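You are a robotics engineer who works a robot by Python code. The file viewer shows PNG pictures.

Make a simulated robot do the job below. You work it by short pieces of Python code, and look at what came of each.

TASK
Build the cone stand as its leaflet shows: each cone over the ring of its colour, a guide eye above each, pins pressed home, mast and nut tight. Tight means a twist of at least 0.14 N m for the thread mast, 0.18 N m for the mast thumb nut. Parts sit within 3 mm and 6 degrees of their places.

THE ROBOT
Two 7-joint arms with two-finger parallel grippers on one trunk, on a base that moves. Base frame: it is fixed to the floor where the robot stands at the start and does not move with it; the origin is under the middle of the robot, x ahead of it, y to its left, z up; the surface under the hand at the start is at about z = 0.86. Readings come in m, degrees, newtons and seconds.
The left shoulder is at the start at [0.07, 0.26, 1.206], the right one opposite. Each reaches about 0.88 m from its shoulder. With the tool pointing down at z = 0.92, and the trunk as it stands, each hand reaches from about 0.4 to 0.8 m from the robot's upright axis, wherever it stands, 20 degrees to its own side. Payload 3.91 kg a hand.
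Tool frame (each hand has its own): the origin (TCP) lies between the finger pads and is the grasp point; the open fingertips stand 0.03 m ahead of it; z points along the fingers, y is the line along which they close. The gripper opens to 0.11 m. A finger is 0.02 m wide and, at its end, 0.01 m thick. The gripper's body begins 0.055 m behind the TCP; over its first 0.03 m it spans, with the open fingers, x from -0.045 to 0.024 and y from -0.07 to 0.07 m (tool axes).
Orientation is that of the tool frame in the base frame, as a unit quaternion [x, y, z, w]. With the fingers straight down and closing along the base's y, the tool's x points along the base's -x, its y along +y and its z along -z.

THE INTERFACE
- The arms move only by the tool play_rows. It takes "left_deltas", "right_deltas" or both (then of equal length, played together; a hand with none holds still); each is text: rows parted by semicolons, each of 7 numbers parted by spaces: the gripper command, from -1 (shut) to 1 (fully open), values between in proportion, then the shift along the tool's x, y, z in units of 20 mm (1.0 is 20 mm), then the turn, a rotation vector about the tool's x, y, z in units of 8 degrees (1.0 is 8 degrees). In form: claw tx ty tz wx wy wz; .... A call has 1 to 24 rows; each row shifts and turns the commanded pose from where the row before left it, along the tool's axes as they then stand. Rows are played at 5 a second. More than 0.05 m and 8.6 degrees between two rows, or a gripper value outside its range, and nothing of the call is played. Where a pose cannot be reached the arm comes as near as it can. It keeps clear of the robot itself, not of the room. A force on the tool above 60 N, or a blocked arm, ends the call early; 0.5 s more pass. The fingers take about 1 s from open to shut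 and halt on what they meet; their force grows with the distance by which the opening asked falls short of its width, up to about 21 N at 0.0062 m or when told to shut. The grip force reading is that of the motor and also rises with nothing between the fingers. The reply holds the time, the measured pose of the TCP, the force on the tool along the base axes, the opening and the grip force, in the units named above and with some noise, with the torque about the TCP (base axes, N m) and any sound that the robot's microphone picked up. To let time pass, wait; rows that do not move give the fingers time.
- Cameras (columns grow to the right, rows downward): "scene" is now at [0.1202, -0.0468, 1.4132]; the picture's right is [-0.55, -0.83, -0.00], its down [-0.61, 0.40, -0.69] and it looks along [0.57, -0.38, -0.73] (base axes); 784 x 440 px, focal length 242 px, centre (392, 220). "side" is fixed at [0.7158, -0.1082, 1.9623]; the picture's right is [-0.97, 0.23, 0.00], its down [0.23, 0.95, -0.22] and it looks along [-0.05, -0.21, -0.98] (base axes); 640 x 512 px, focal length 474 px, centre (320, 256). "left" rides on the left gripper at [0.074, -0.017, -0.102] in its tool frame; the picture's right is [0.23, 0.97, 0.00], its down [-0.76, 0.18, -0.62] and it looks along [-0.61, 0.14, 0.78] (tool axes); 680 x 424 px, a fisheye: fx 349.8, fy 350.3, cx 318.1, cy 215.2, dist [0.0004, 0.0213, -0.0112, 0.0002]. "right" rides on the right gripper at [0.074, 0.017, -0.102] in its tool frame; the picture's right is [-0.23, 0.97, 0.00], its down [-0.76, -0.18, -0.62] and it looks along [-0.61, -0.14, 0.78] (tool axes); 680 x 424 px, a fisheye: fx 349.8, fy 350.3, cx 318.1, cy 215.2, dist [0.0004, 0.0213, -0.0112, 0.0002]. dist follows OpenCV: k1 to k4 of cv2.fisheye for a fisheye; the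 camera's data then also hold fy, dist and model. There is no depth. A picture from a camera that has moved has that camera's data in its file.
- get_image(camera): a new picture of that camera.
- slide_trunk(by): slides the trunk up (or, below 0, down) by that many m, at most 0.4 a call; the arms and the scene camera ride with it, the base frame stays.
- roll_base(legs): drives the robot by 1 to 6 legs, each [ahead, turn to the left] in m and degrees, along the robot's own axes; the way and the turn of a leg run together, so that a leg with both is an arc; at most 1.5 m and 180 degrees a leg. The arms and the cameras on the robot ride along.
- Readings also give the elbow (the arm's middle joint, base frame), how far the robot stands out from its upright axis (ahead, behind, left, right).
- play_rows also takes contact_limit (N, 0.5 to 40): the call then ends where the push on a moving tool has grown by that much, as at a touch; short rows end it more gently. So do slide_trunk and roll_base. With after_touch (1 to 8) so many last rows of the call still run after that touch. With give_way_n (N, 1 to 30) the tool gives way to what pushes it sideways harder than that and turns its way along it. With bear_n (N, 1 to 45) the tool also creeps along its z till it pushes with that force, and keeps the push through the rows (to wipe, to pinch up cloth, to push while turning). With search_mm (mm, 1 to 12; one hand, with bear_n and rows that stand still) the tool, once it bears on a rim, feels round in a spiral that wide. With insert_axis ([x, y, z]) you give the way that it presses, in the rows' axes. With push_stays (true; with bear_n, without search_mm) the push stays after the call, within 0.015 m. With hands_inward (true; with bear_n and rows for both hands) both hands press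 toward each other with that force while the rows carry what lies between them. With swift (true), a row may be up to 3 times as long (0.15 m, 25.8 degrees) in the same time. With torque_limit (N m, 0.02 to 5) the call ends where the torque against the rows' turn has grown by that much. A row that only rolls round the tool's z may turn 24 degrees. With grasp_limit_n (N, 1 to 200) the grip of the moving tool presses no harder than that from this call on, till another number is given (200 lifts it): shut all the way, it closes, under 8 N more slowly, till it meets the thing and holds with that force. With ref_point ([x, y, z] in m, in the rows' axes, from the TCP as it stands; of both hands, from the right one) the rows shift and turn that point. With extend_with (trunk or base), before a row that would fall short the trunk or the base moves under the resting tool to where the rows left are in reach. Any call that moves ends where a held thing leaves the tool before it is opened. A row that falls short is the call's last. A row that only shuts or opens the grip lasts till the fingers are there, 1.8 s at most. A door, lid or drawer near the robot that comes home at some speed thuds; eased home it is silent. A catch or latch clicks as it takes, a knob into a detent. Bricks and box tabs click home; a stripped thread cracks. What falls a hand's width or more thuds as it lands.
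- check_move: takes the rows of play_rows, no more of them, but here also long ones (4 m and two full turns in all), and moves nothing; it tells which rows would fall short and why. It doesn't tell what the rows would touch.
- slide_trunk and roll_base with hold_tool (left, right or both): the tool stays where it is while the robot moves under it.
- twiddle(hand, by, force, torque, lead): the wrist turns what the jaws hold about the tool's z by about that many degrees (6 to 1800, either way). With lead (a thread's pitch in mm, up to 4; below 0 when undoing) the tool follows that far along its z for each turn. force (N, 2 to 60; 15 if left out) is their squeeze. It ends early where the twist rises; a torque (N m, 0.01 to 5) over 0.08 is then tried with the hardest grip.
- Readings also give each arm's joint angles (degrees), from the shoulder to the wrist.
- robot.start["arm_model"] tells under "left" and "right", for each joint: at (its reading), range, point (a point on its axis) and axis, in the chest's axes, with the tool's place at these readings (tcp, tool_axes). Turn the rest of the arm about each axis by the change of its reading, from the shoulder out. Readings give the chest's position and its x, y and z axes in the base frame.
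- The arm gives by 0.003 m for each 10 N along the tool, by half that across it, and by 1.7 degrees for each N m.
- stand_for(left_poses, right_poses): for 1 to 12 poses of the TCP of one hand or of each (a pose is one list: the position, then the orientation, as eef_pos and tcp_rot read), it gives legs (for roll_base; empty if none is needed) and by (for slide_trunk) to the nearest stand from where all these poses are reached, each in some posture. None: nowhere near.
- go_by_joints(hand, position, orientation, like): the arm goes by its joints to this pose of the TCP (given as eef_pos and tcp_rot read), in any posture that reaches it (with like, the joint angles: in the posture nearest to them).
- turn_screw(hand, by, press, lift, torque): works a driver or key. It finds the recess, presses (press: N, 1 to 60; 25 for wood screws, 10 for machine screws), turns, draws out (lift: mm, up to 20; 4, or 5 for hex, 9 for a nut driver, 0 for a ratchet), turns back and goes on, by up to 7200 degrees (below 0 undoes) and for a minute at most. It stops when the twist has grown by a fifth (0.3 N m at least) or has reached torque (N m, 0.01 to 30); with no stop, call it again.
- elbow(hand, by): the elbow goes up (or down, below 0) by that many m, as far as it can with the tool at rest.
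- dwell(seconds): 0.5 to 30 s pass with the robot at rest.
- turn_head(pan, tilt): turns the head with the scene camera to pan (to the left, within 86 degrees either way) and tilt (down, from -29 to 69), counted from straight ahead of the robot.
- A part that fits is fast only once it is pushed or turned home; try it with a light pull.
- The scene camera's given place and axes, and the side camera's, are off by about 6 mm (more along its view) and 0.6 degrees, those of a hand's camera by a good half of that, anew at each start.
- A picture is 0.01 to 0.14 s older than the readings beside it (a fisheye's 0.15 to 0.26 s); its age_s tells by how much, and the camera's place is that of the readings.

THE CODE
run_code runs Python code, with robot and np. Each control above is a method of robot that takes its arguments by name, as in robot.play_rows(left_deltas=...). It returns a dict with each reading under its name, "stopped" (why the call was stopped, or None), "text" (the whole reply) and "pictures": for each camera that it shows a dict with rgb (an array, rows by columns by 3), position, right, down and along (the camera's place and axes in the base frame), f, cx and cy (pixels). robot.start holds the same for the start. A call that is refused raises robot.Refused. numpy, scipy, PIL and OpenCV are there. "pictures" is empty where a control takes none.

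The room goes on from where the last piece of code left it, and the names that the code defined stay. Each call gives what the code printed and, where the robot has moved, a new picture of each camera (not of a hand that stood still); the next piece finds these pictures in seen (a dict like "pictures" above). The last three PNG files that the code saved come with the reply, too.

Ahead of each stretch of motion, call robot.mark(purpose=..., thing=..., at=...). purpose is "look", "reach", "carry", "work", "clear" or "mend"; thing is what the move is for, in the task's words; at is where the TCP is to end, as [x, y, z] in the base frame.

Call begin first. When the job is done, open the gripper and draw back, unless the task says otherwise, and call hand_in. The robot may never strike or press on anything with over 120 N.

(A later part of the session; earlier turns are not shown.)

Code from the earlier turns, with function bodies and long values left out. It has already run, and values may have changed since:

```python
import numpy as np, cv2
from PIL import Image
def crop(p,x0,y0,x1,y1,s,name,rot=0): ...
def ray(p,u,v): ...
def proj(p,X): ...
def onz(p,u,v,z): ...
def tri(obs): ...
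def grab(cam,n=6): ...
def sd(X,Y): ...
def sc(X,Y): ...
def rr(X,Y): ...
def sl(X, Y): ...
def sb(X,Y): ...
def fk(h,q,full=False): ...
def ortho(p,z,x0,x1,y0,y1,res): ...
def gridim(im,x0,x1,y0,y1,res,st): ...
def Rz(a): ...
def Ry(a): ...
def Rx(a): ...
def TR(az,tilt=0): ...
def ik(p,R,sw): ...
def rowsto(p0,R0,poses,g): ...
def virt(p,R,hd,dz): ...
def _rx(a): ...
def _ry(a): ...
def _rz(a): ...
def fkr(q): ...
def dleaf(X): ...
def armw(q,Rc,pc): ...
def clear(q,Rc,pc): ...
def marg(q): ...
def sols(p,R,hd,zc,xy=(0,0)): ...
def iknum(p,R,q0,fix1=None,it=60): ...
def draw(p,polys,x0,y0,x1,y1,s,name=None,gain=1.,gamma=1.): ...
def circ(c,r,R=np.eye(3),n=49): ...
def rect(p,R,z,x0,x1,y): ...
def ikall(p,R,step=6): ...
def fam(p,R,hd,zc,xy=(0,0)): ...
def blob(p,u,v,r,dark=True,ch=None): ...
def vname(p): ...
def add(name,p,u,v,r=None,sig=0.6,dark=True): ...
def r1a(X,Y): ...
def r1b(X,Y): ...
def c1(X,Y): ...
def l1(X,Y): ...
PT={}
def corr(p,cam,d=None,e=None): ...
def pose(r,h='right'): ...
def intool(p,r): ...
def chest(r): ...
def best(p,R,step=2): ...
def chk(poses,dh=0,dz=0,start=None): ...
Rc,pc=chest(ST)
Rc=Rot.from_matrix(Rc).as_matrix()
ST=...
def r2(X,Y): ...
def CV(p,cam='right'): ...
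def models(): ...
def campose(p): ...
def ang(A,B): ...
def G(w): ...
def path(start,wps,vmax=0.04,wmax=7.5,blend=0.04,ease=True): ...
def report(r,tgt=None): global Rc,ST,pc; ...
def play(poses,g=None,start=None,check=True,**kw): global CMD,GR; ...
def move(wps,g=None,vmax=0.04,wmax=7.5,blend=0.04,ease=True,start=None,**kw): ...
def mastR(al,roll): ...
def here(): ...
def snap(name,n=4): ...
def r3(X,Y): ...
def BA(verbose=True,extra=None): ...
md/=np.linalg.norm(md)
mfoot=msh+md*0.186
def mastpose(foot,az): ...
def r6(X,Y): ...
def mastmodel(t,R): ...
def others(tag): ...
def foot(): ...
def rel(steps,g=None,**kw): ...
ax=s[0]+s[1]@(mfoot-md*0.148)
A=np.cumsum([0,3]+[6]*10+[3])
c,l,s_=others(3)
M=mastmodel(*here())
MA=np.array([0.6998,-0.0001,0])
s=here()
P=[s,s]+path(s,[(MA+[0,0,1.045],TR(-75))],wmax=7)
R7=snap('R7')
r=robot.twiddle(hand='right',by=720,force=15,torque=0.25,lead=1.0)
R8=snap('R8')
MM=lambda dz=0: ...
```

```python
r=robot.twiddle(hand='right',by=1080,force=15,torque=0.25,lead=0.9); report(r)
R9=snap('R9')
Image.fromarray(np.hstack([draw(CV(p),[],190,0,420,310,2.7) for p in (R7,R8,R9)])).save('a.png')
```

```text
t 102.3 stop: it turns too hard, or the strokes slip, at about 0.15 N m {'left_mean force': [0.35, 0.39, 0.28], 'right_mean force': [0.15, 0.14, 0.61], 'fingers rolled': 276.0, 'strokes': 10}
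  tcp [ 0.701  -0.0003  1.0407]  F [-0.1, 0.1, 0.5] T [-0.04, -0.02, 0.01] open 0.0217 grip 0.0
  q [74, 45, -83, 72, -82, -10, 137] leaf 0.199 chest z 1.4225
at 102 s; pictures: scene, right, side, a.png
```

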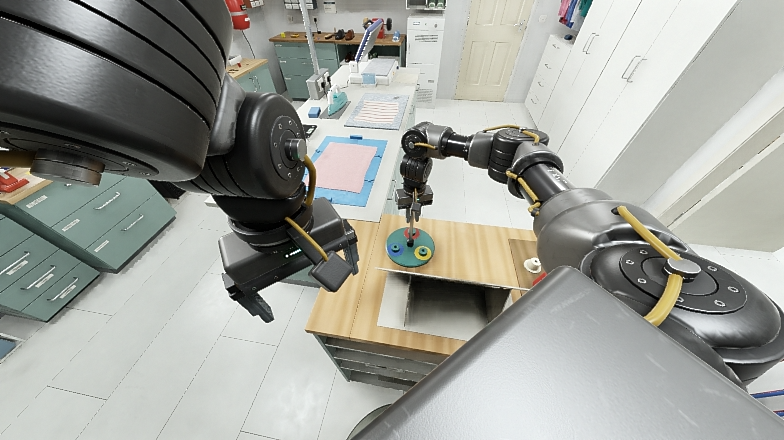

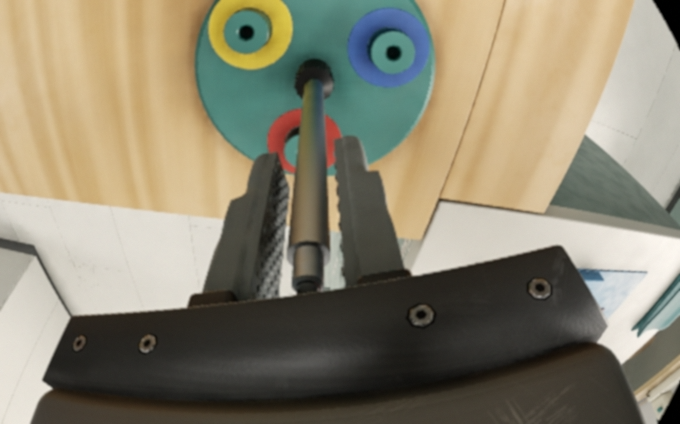

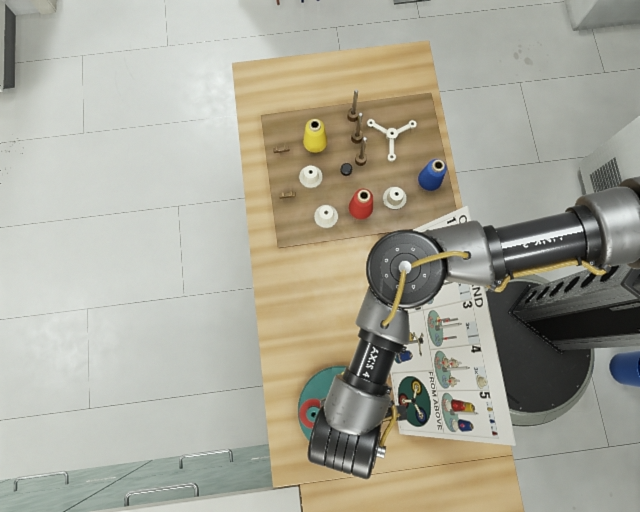

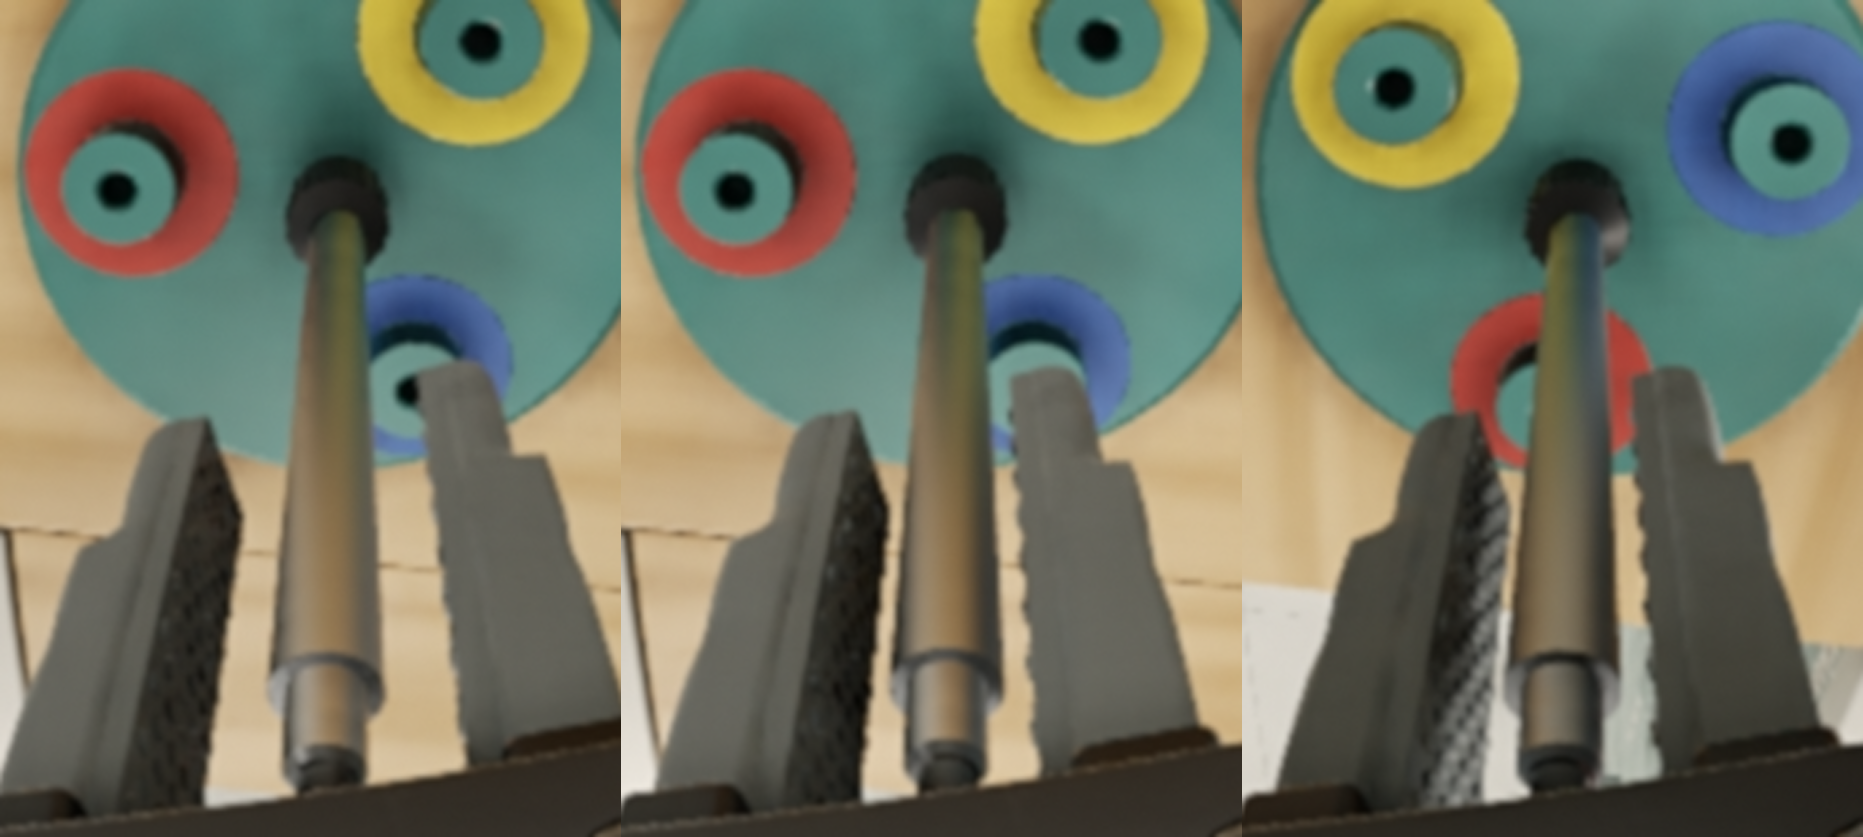

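```python
def sockets(p,keys,rad=13):
    q=CV(p); o={}
    for k in keys:
        uv=blob(p,*proj(q,PT[k]),rad); o[k]=onz(q,*uv,PT[k][2]); print(k,o[k],np.round((o[k]-PT[k])*1e3,1))
    return o
sockets(R7,['sY','sR']);sockets(R8,['sY','sR']);sockets(R9,['sY','sB'])
draw(CV(R9),[circ(PT[k],.016) for k in ('sY','sR','sB')]+[circ([*PT[k][:2],0.875],.031) for k in ('sY','sR','sB')]+[circ(MA+[0,0,z],.0125) for z in (.875,.9)],190,0,440,180,6,'a.png',gamma=0.7)
def footgrip(az,al=47,z=0.896): R=TR(az,-al); return MA+[0,0,z]-R[:,2]*0.017,R
for az in [-55,-65,-75,-90,-105,-120]:
    p,R=footgrip(az); Q=[q for q in ikall(Rc.T@(p-pc),Rc.T@R,step=10) if q[2]<30 and q[5]>-70 and q[0]>-30]
    print(az,[(int(q[0]),int(q[2]),int(q[3]),int(marg(q)),round(clear(q,Rc,pc),2)) for q in Q])
print(chk([footgrip(-70,47,1.024),footgrip(-70),footgrip(-110),footgrip(-110,47,1.0)]))
```

```text
sY [ 0.6653 -0.0494  0.8892] [ 0.8 -1.5  0. ]
sR [ 0.7603 -0.0066  0.8892] [ 0.6 -0.2  0. ]
sY [ 0.6649 -0.0482  0.8892] [ 0.3 -0.3  0. ]
sR [ 0.7603 -0.0063  0.8892] [0.6 0.2 0. ]
sY [ 0.6658 -0.0479  0.8892] [1.3 0.  0. ]
sB [0.6772 0.0554 0.8892] [1.1 0.1 0. ]
-55 []
-65 [(57, -103, 24, 22, np.float64(0.14)), (57, -107, 31, 29, np.float64(0.14)), (58, -113, 35, 33, np.float64(0.14)), (59, -120, 36, 26, np.float64(0.14)), (59, -126, 35, 20, np.float64(0.14)), (58, -131, 32, 15, np.float64(0.14)), (56, -133, 27, 13, np.float64(0.14))]
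-75 [(51, -71, 21, 19, np.float64(0.14)), (50, -74, 32, 30, np.float64(0.14)), (50, -81, 39, 37, np.float64(0.14)), (52, -90, 44, 42, np.float64(0.14)), (55, -100, 47, 45, np.float64(0.14)), (57, -110, 48, 36, np.float64(0.14)), (60, -120, 48, 26, np.float64(0.14)), (61, -130, 47, 16, np.float64(0.14)), (62, -138, 44, 8, np.float64(0.14)), (61, -146, 40, 0, np.float64(0.14))]
-90 [(28, 28, 34, 4, np.float64(0.06)), (27, 8, 38, 8, np.float64(0.07)), (27, -9, 43, 14, np.float64(0.09)), (28, -25, 49, 23, np.float64(0.1)), (30, -40, 53, 33, np.float64(0.12)), (34, -55, 57, 44, np.float64(0.14)), (40, -71, 60, 56, np.float64(0.14)), (47, -88, 61, 58, np.float64(0.14)), (54, -105, 62, 41, np.float64(0.14)), (60, -121, 62, 25, np.float64(0.14)), (65, -136, 60, 10, np.float64(0.14))]
-105 [(16, 27, 58, 12, np.float64(0.0)), (14, 10, 62, 19, np.float64(0.01)), (14, -5, 65, 29, np.float64(0.04)), (16, -21, 68, 39, np.float64(0.07)), (21, -39, 70, 50, np.float64(0.1)), (29, -58, 72, 62, np.float64(0.13)), (39, -80, 72, 66, np.float64(0.13)), (51, -103, 73, 43, np.float64(0.13)), (61, -125, 72, 21, np.float64(0.13)), (68, -144, 71, 2, np.float64(0.13))]
-120 [(9, 27, 73, 24, np.float64(0.01)), (6, 13, 75, 31, np.float64(0.01)), (6, 0, 77, 40, np.float64(0.0)), (8, -16, 78, 50, np.float64(0.03)), (13, -34, 80, 60, np.float64(0.08)), (22, -55, 80, 63, np.float64(0.12)), (36, -80, 81, 62, np.float64(0.13)), (51, -106, 81, 40, np.float64(0.13)), (64, -130, 80, 16, np.float64(0.13))]
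every row is in reach
at 102 s; pictures: scene, side, a.png
```

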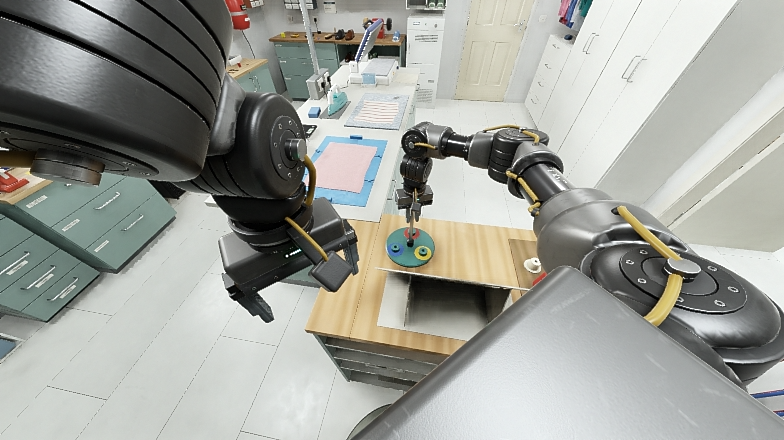

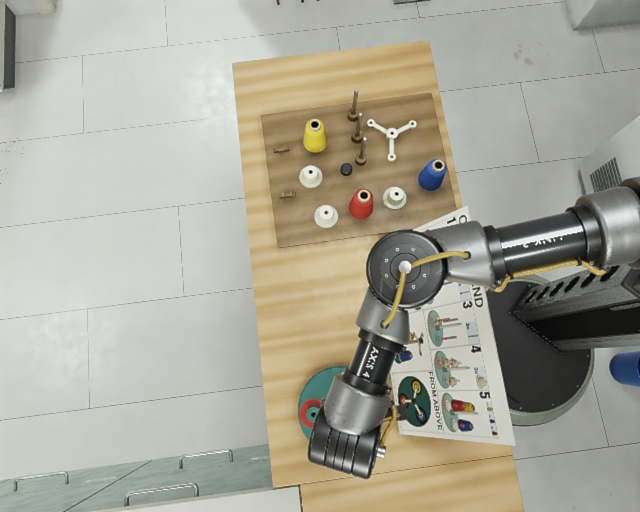

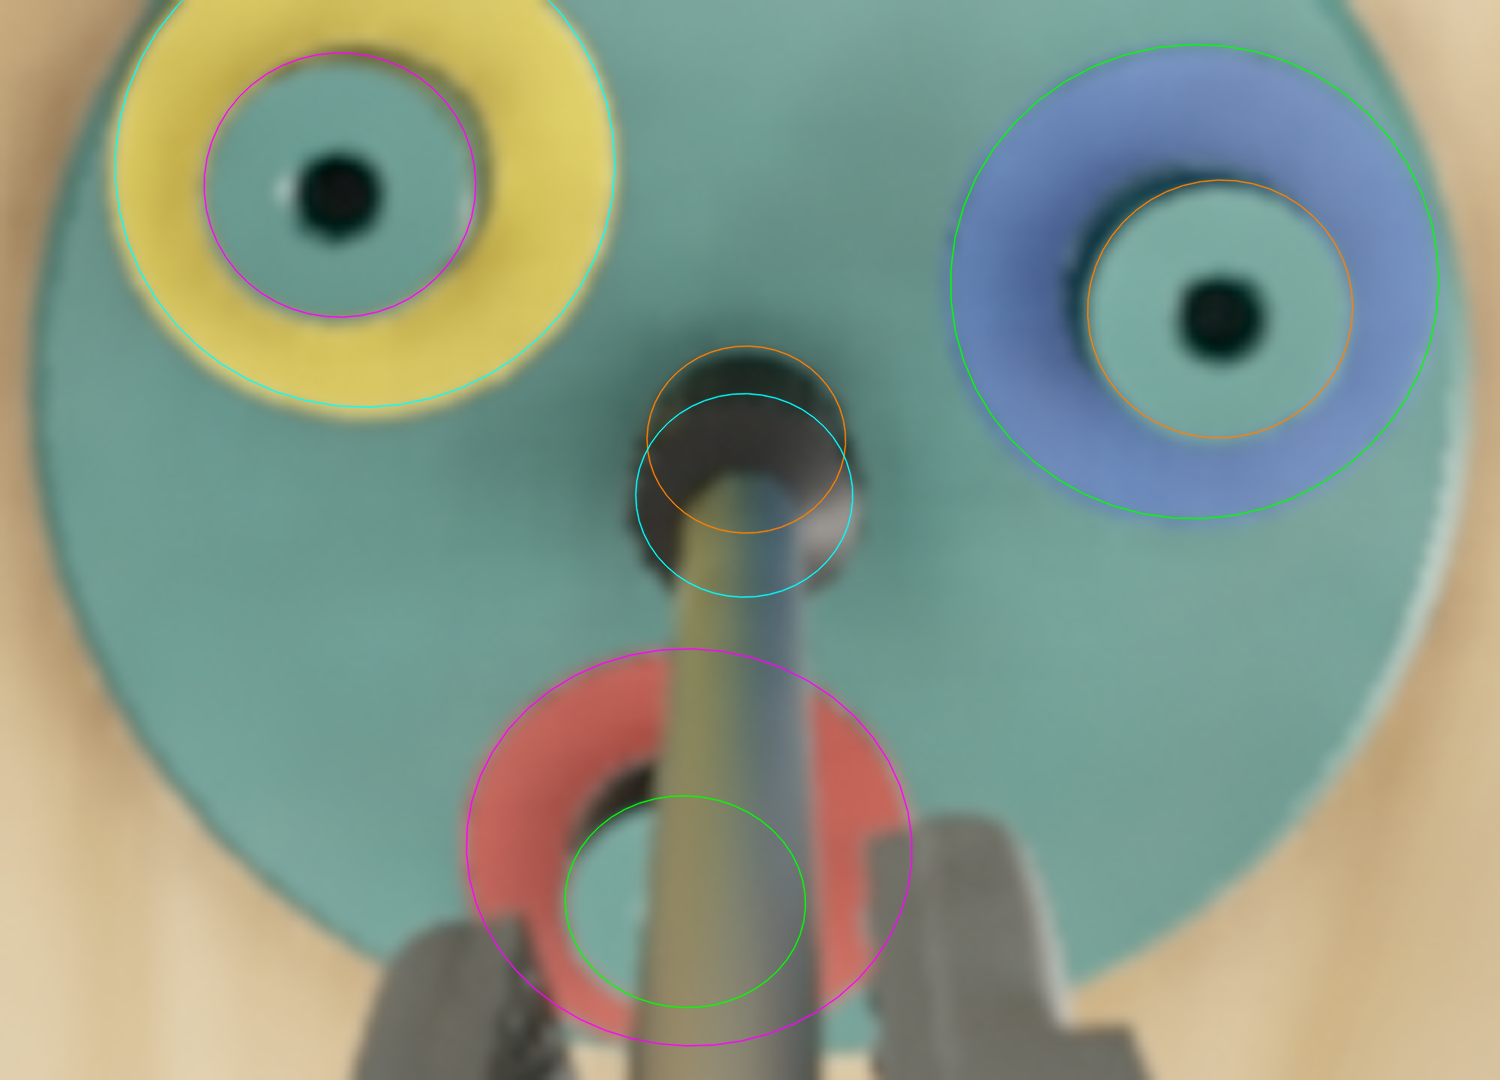

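```python
MA=np.array([0.7008,0.0002,0])
s=here(); az0=np.degrees(np.arctan2(s[1][1,0],s[1][0,0])); print(az0)
W=[footgrip(az0+(-66-az0)*f,47*f,1.024) for f in (0.25,0.5,0.75,1)]+[footgrip(-66,47,0.915)]
P=path(s,W,vmax=0.03,wmax=8,blend=0.012); print(len(P))
def mast_in_tool(p,R,top=1.087): return (np.linspace(MA+[0,0,0.9],MA+[0,0,top],60)-p)@R
def boxd(X,lo,hi): return np.linalg.norm(np.maximum(0,np.maximum(np.array(lo)-X,X-np.array(hi))),axis=1).min()
print([round(boxd(mast_in_tool(p,R),[-.045,-.07,-.13],[.024,.07,-.055]),3) for p,R in P])
robot.mark(purpose='reach',thing='thread mast',at=footgrip(-66,47,0.895)[0].tolist())
r=play(P,g=G(0.04),start=s)
```

```text
-164.87230875313574
19
[np.float64(0.009), np.float64(0.009), np.float64(0.01), np.float64(0.01), np.float64(0.011), np.float64(0.012), np.float64(0.013), np.float64(0.015), np.float64(0.016), np.float64(0.018), np.float64(0.02), np.float64(0.023), np.float64(0.025), np.float64(0.028), np.float64(0.023), np.float64(0.022), np.float64(0.022), np.float64(0.022), np.float64(0.022)]
t 106.7 stop: None {"right joints allow a turn about the tool's z of": [170.0, -270.0]}
  tcp [ 0.705  -0.0131  0.9274] err mm [-0.9 -1.9  0.8] deg [-0.1  -0.38  0.06] F [-0.2, 0.4, -0.3] T [0.01, 0.03, -0.01] open 0.0395 grip 0.0
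  q [60, 44, -103, 39, -32, 55, 25] leaf 0.151 chest z 1.4226
at 107 s; pictures: scene, right, side
```

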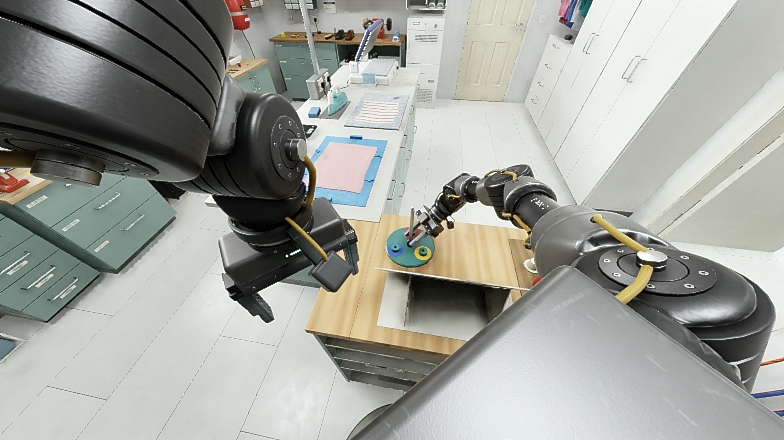

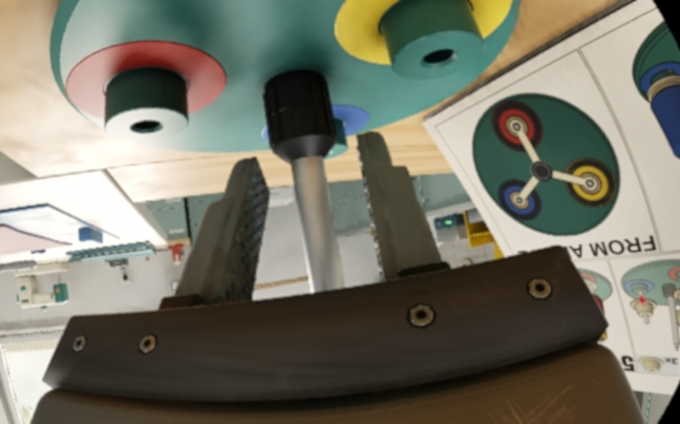

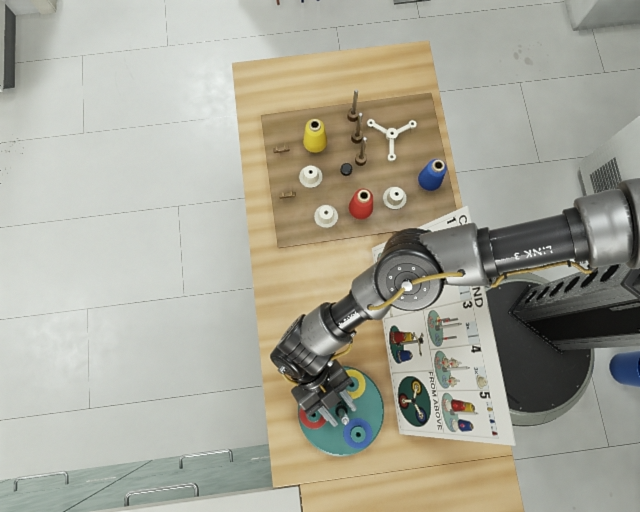

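```python
R10=snap('R10')
off=np.array([0.0007,0,0])
draw(CV(R10),[circ(PT[k]+off,.016) for k in ('sY','sR')]+[circ(PT[k]+off,.005) for k in ('sY','sR')]+[circ(off+[*PT[k][:2],0.875],r_) for k in ('sY','sR') for r_ in (.016,.031)]+[circ(MA+[0,0,z],.0125) for z in (.875,.9)],60,0,520,180,4,'a.png',gamma=0.7)
crop(R10,240,40,360,180,8,'b.png')
```

```text
at 107 s; pictures: a.png, b.png
```

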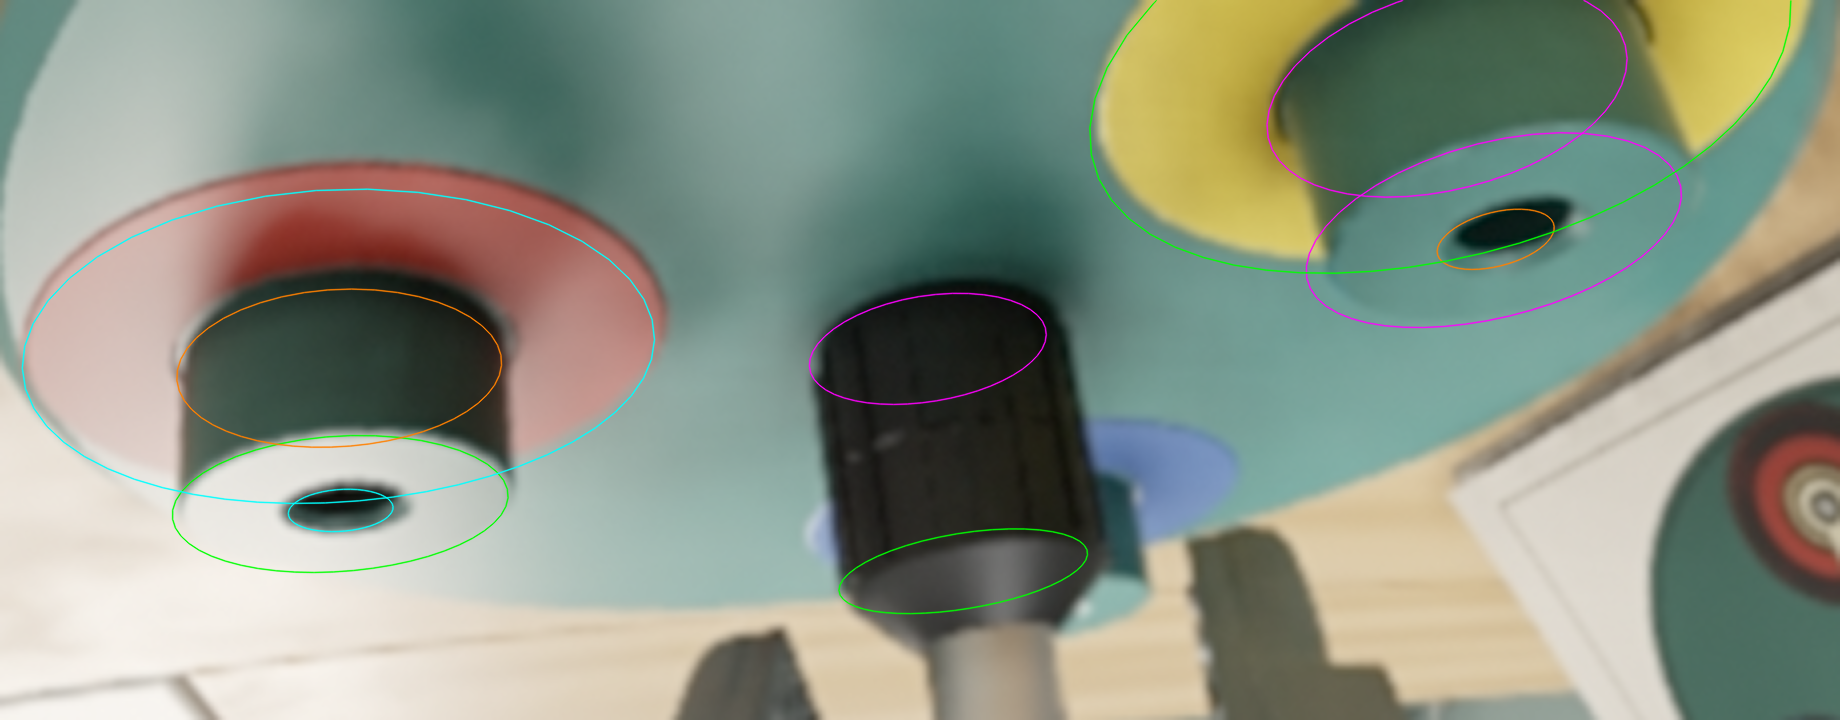

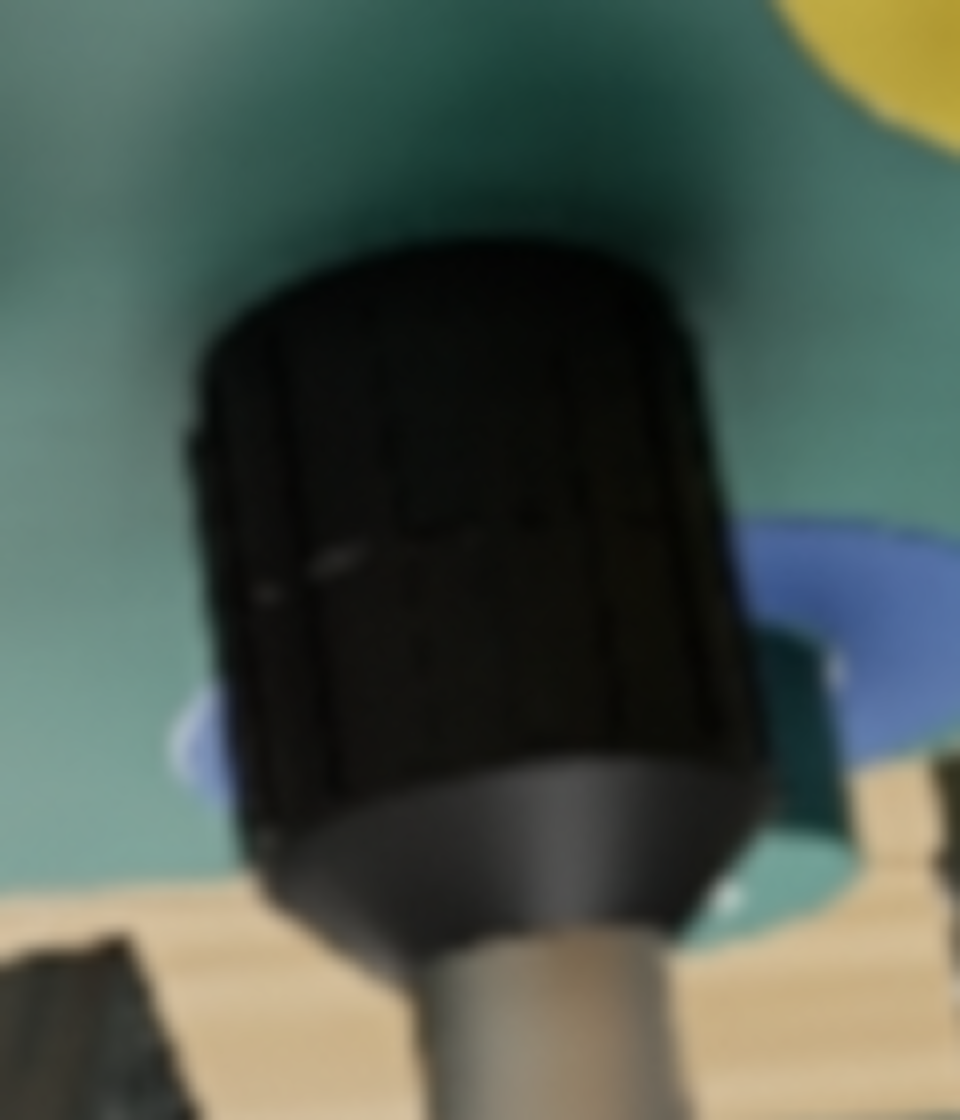

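```python
MA=np.array([0.7002,-0.0001,0])
r=move([footgrip(-66,47,0.893)],vmax=0.008,contact_limit=6)
if r['stopped'] is None:
    robot.mark(purpose='work',thing='thread mast',at=footgrip(-90,47,0.893)[0].tolist())
    r=rel([[0,0,0]]*3,g=-1)
    R11=snap('R11',2)
```

```text
t 108.2 stop: None {"right joints allow a turn about the tool's z of": [150.0, -260.0]}
  tcp [ 0.7052 -0.0096  0.9036] err mm [-0.1  1.8 -1. ] deg [-0.16  0.24  0.1 ] F [-0.3, -0.8, 0.5] T [0.01, 0.01, 0.0] open 0.0395 grip 0.1
  q [57, 39, -106, 29, -28, 61, 27] leaf 0.141 chest z 1.4226
t 109.3 stop: None {'left_mean force': [0.06, -0.08, -0.09], 'right_mean force': [-1.18, -0.53, 0.32], "right joints allow a turn about the tool's z of": [150.0, -260.0]}
  tcp [ 0.7047 -0.0101  0.9031] err mm [-0.5 -0.5 -0.5] deg [-0.03  0.14  0.02] F [-1.8, -0.1, -0.1] T [0.01, 0.03, -0.01] open 0.0256 grip 21.1
  q [57, 39, -106, 29, -28, 61, 27] leaf 0.139 chest z 1.4226
at 109 s; pictures: scene, right, side
```

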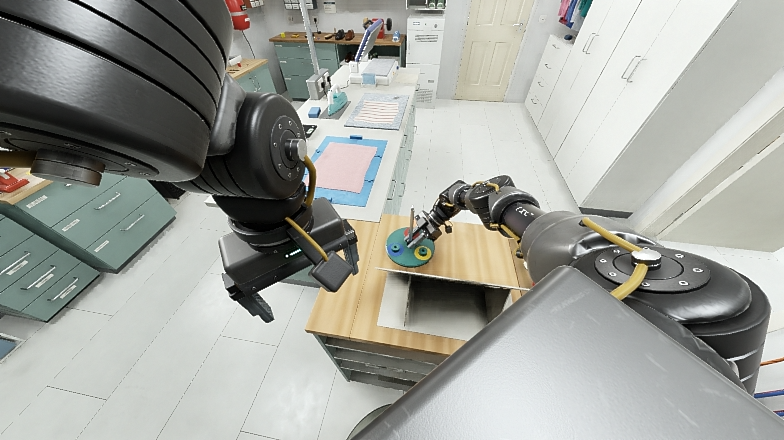

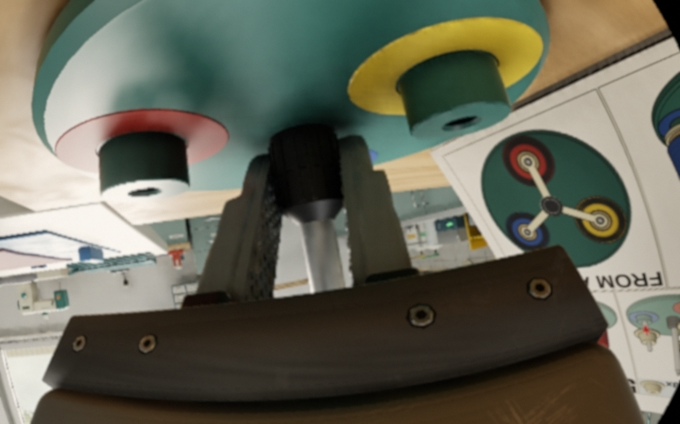

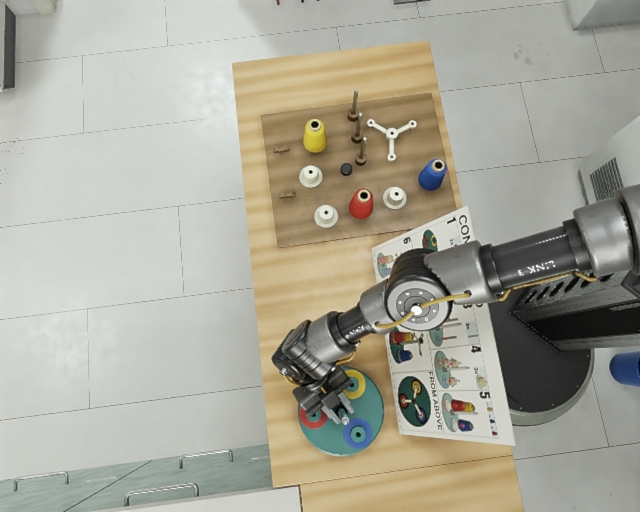

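```python
def axis_torque():
    t,R=here(); d=MA-t; F=ST['right_wrist_force']; return ST['right_torque'][2]-(d[0]*F[1]-d[1]*F[0])
def cone_turn(deg,step=2,**kw):
    s=here(); ax=np.array([MA[0],MA[1],s[0][2]]); ax[:2]=(ax[:2]+(s[0]+s[1][:,2]*0.017)[:2])/2
    P=[(ax+Rz(-a)@(s[0]-ax),Rz(-a)@s[1]) for a in np.arange(step,deg+0.01,step)]
    r=play(P,start=s,**kw); print('turned',ang(here()[1],s[1]),'axis torque %.3f'%axis_torque()); return r
r=cone_turn(24,torque_limit=0.28)
R12=snap('R12',2)
BM=lambda:[circ(PT[k],r_) for k in ('sY','sR') for r_ in (.005,.016)]
Image.fromarray(np.vstack([draw(CV(p),BM(),60,20,560,230,2.6,gamma=0.55) for p in (R11,R12)])).save('a.png')
```

```text
t 113.1 stop: None {"right joints allow a turn about the tool's z of": [360.0, -260.0]}
  tcp [ 0.6999 -0.0102  0.9035] err mm [0.  1.  0.3] deg [ 0.23 -0.36  0.3 ] F [0.9, 0.5, -0.2] T [-0.05, 0.02, 0.2] open 0.0253 grip 21.6
  q [42, 53, -76, 59, -24, 28, 41] leaf 0.135 chest z 1.4226
turned [  0.3   -0.31 -23.7 ] axis torque 0.209
at 113 s; pictures: scene, right, side, a.png
```

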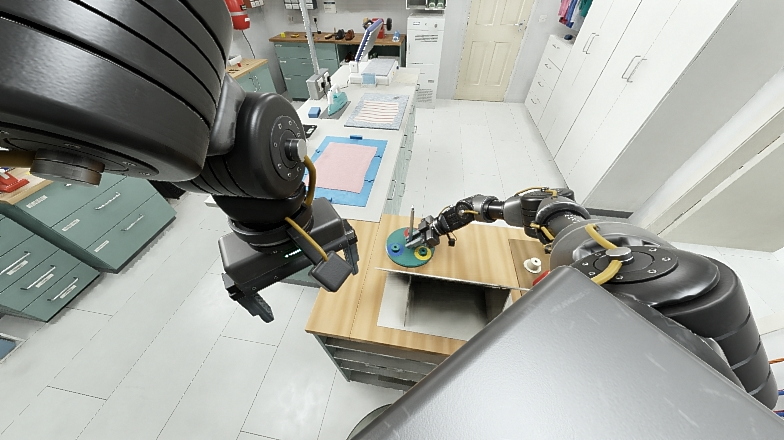

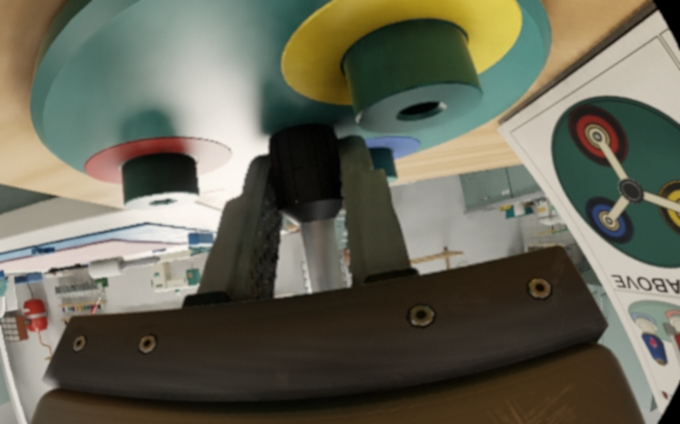

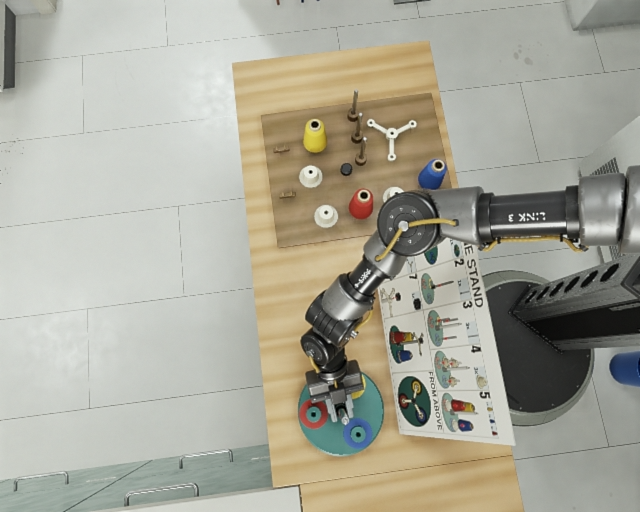

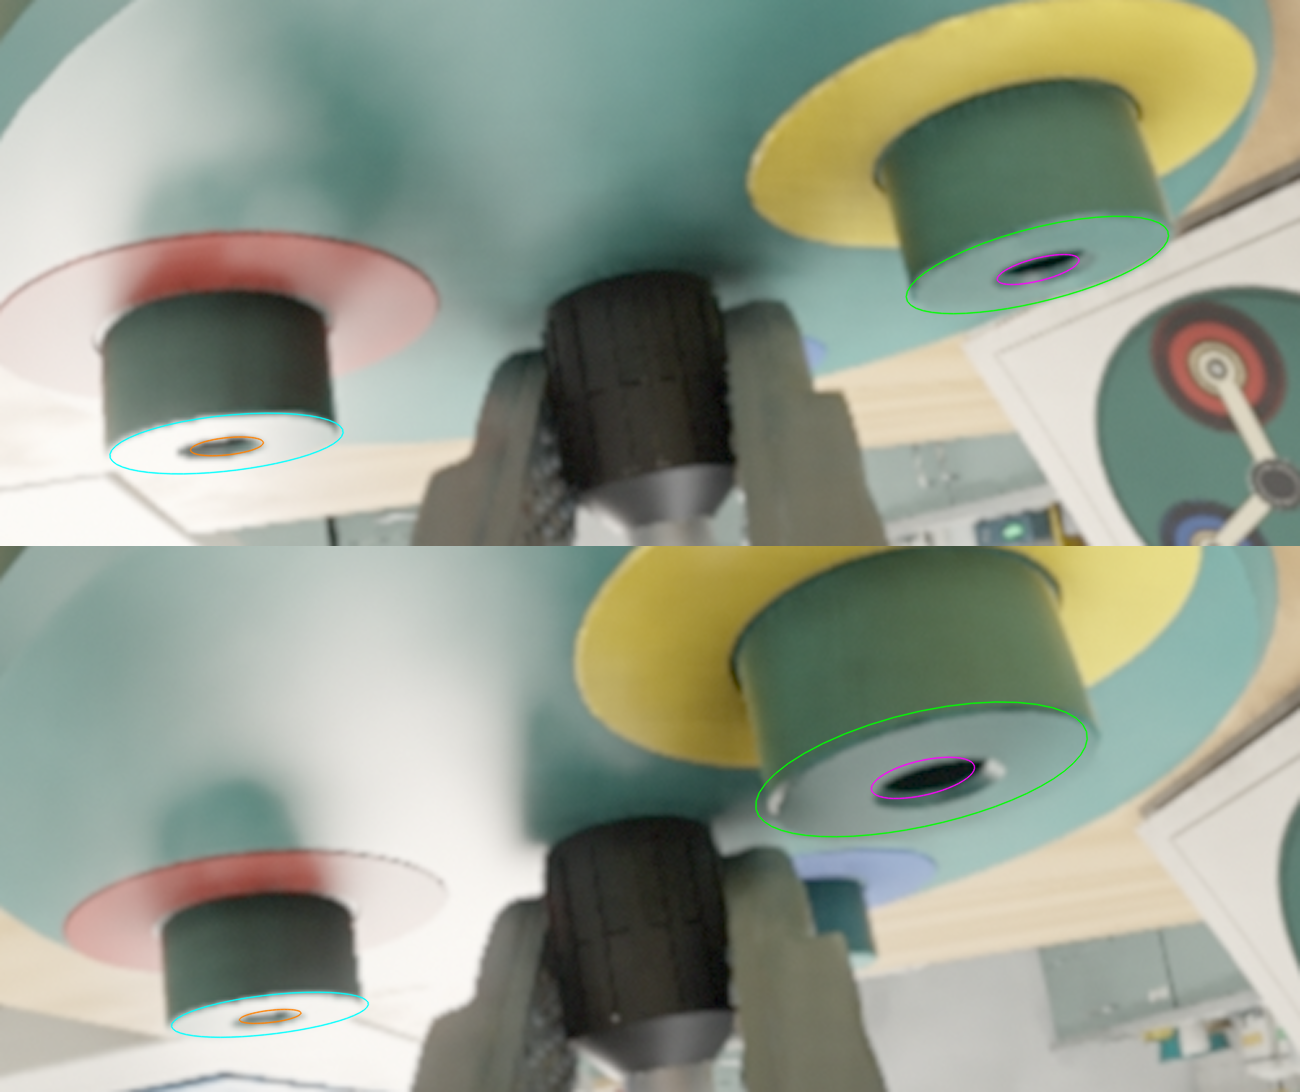

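```python
r=cone_turn(18,torque_limit=0.08)
for i in range(2):
    r=robot.dwell(seconds=0.5); ST=r; print(r['right_torque'],r['right_mean force'],'%.3f'%axis_torque())
R13=snap('R13',3)
Image.fromarray(np.hstack([draw(CV(p),[],255,110,360,230,5.5,gain=3,gamma=0.7) for p in (R11,R12,R13)])).save('a.png')
draw(CV(R13),BM(),60,20,560,230,2.6,'b.png',gamma=0.55);
```

```text
t 114.6 stop: stopped in row 5 (right hand): the torque grew by the amount asked; the commanded pose is now the measured one {"right joints allow a turn about the tool's z of": [360.0, -260.0], 'stopped in row 5 (right hand)': 'the torque grew by the amount asked; the commanded pose is now the measured one'}
  tcp [ 0.6984 -0.0105  0.9025] err mm [ 1.9 -0.8 -1. ] deg [ 0.2  -0.05  9.77] F [-2.2, 0.7, 0.2] T [0.04, 0.02, -0.13] open 0.0247 grip 20.7
  q [37, 55, -71, 66, -20, 19, 48] leaf 0.135 chest z 1.4227
turned [ 0.2  -0.02 -8.23] axis torque -0.154
[0.03, 0.0, -0.11] [-0.96, 0.98, 0.97] -0.121
[0.04, 0.04, -0.14] [-1.15, 0.83, 0.63] -0.159
at 116 s; pictures: scene, right, side, a.png, b.png
```

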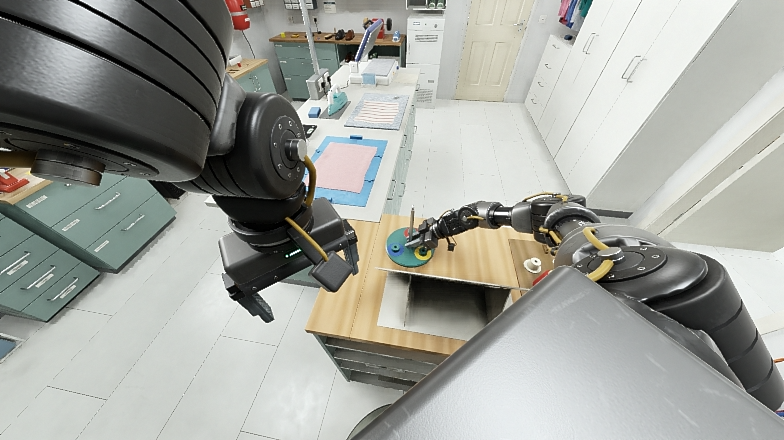

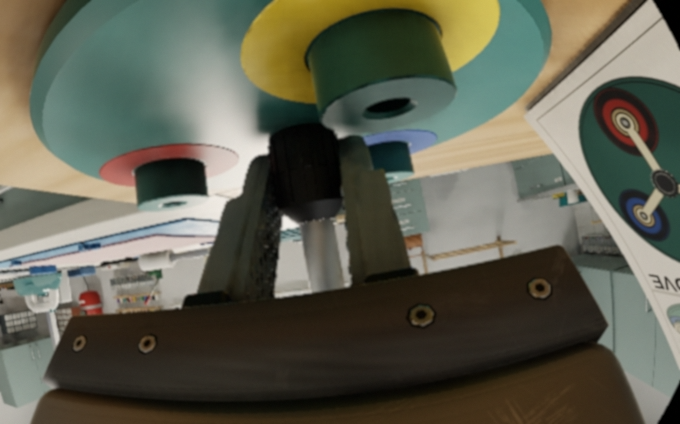

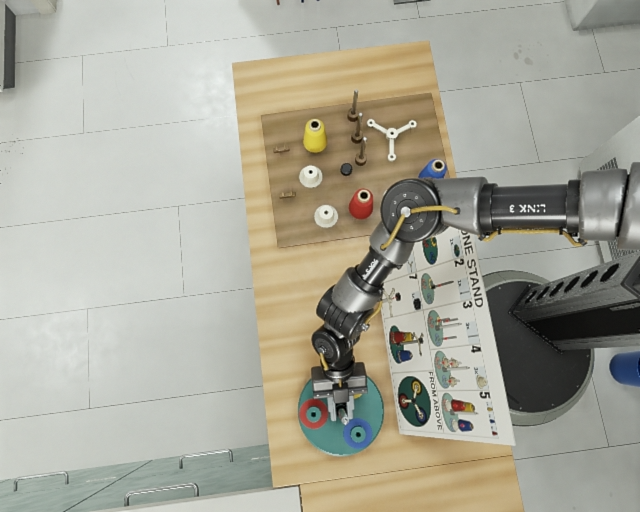

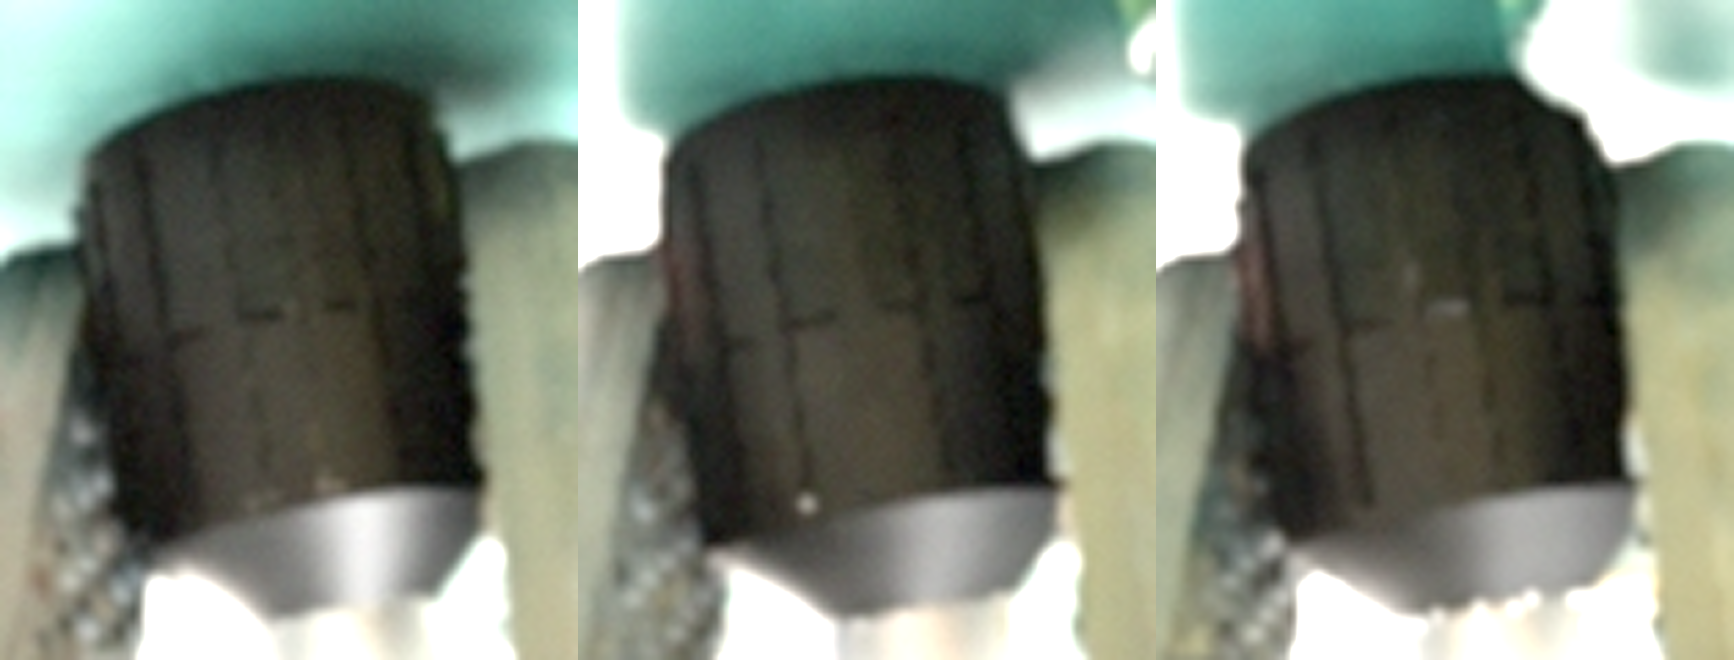

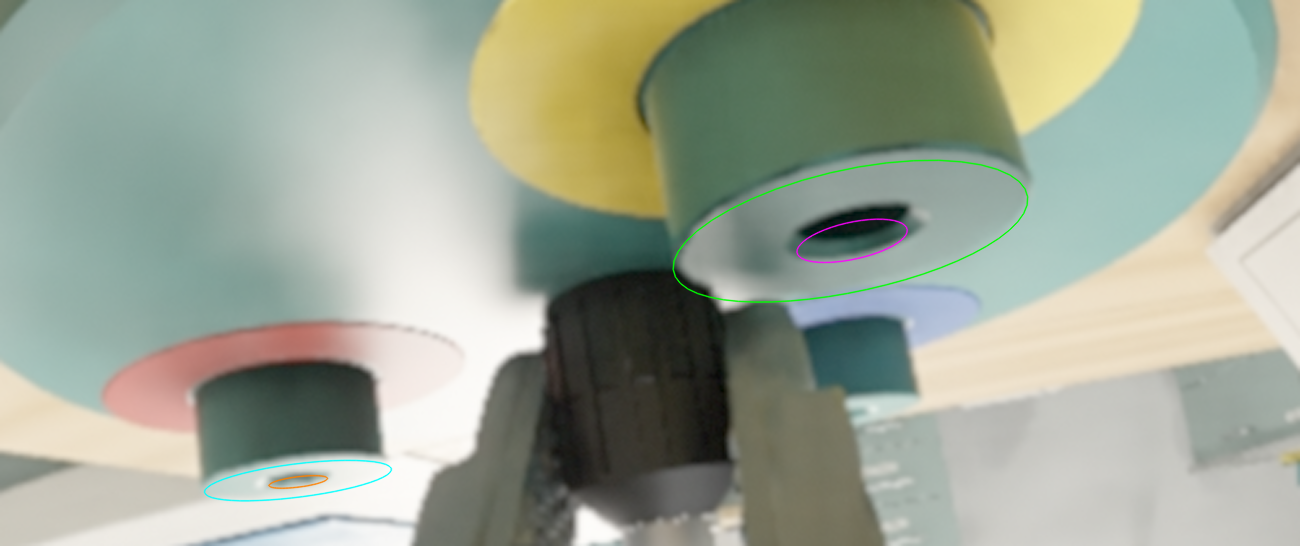

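```python
robot.mark(purpose='clear',thing='thread mast',at=[0.69,-0.08,0.99])
r=rel([[0,0,0]],g=G(0.04))
s=here(); pp=PT['pin1top']
robot.mark(purpose='reach',thing='pin',at=pp.tolist())
P=path(s,[(s[0]+[-0.008,-0.055,0.07],s[1]),([0.67,-0.3,1.04],TR(-97,-15)),([pp[0],pp[1],1.04],TR(-96.5))],blend=0.04); print(len(P))
r=play(P,g=[G(0.04)]*5+[G(0.028)]*(len(P)-5),start=s)
R14=snap('R14')
draw(CV(R14),[circ(PT[k]-[0,0,d],.004) for k in ('pin1top','pin2top') for d in (0.003,0.05,0.1)],180,0,460,200,5,'a.png');
```

```text
t 116.2 stop: None {'left_mean force': [-0.04, -0.19, -0.06], 'right_mean force': [0.12, 0.82, 0.17], "right joints allow a turn about the tool's z of": [360.0, -260.0]}
  tcp [ 0.6987 -0.0103  0.9039] err mm [0.4 0.2 1.4] deg [-0.01  0.05  0.58] F [0.3, 0.2, -0.1] T [-0.03, -0.01, 0.04] open 0.0398 grip 0.0
  q [38, 55, -71, 66, -20, 20, 47] leaf 0.134 chest z 1.4226
18
t 120.4 stop: None {"right joints allow a turn about the tool's z of": [160.0, -220.0]}
  tcp [ 0.5119 -0.5598  1.0379] err mm [-0.2 -0.3 -2.1] deg [ 0.17  0.05 -0.06] F [-1.1, -0.5, 0.4] T [0.03, -0.02, -0.01] open 0.0277 grip 0.1
  q [32, 110, -103, 90, -21, 17, 33] leaf 0.243 chest z 1.4221
at 120 s; pictures: scene, right, side, a.png
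```

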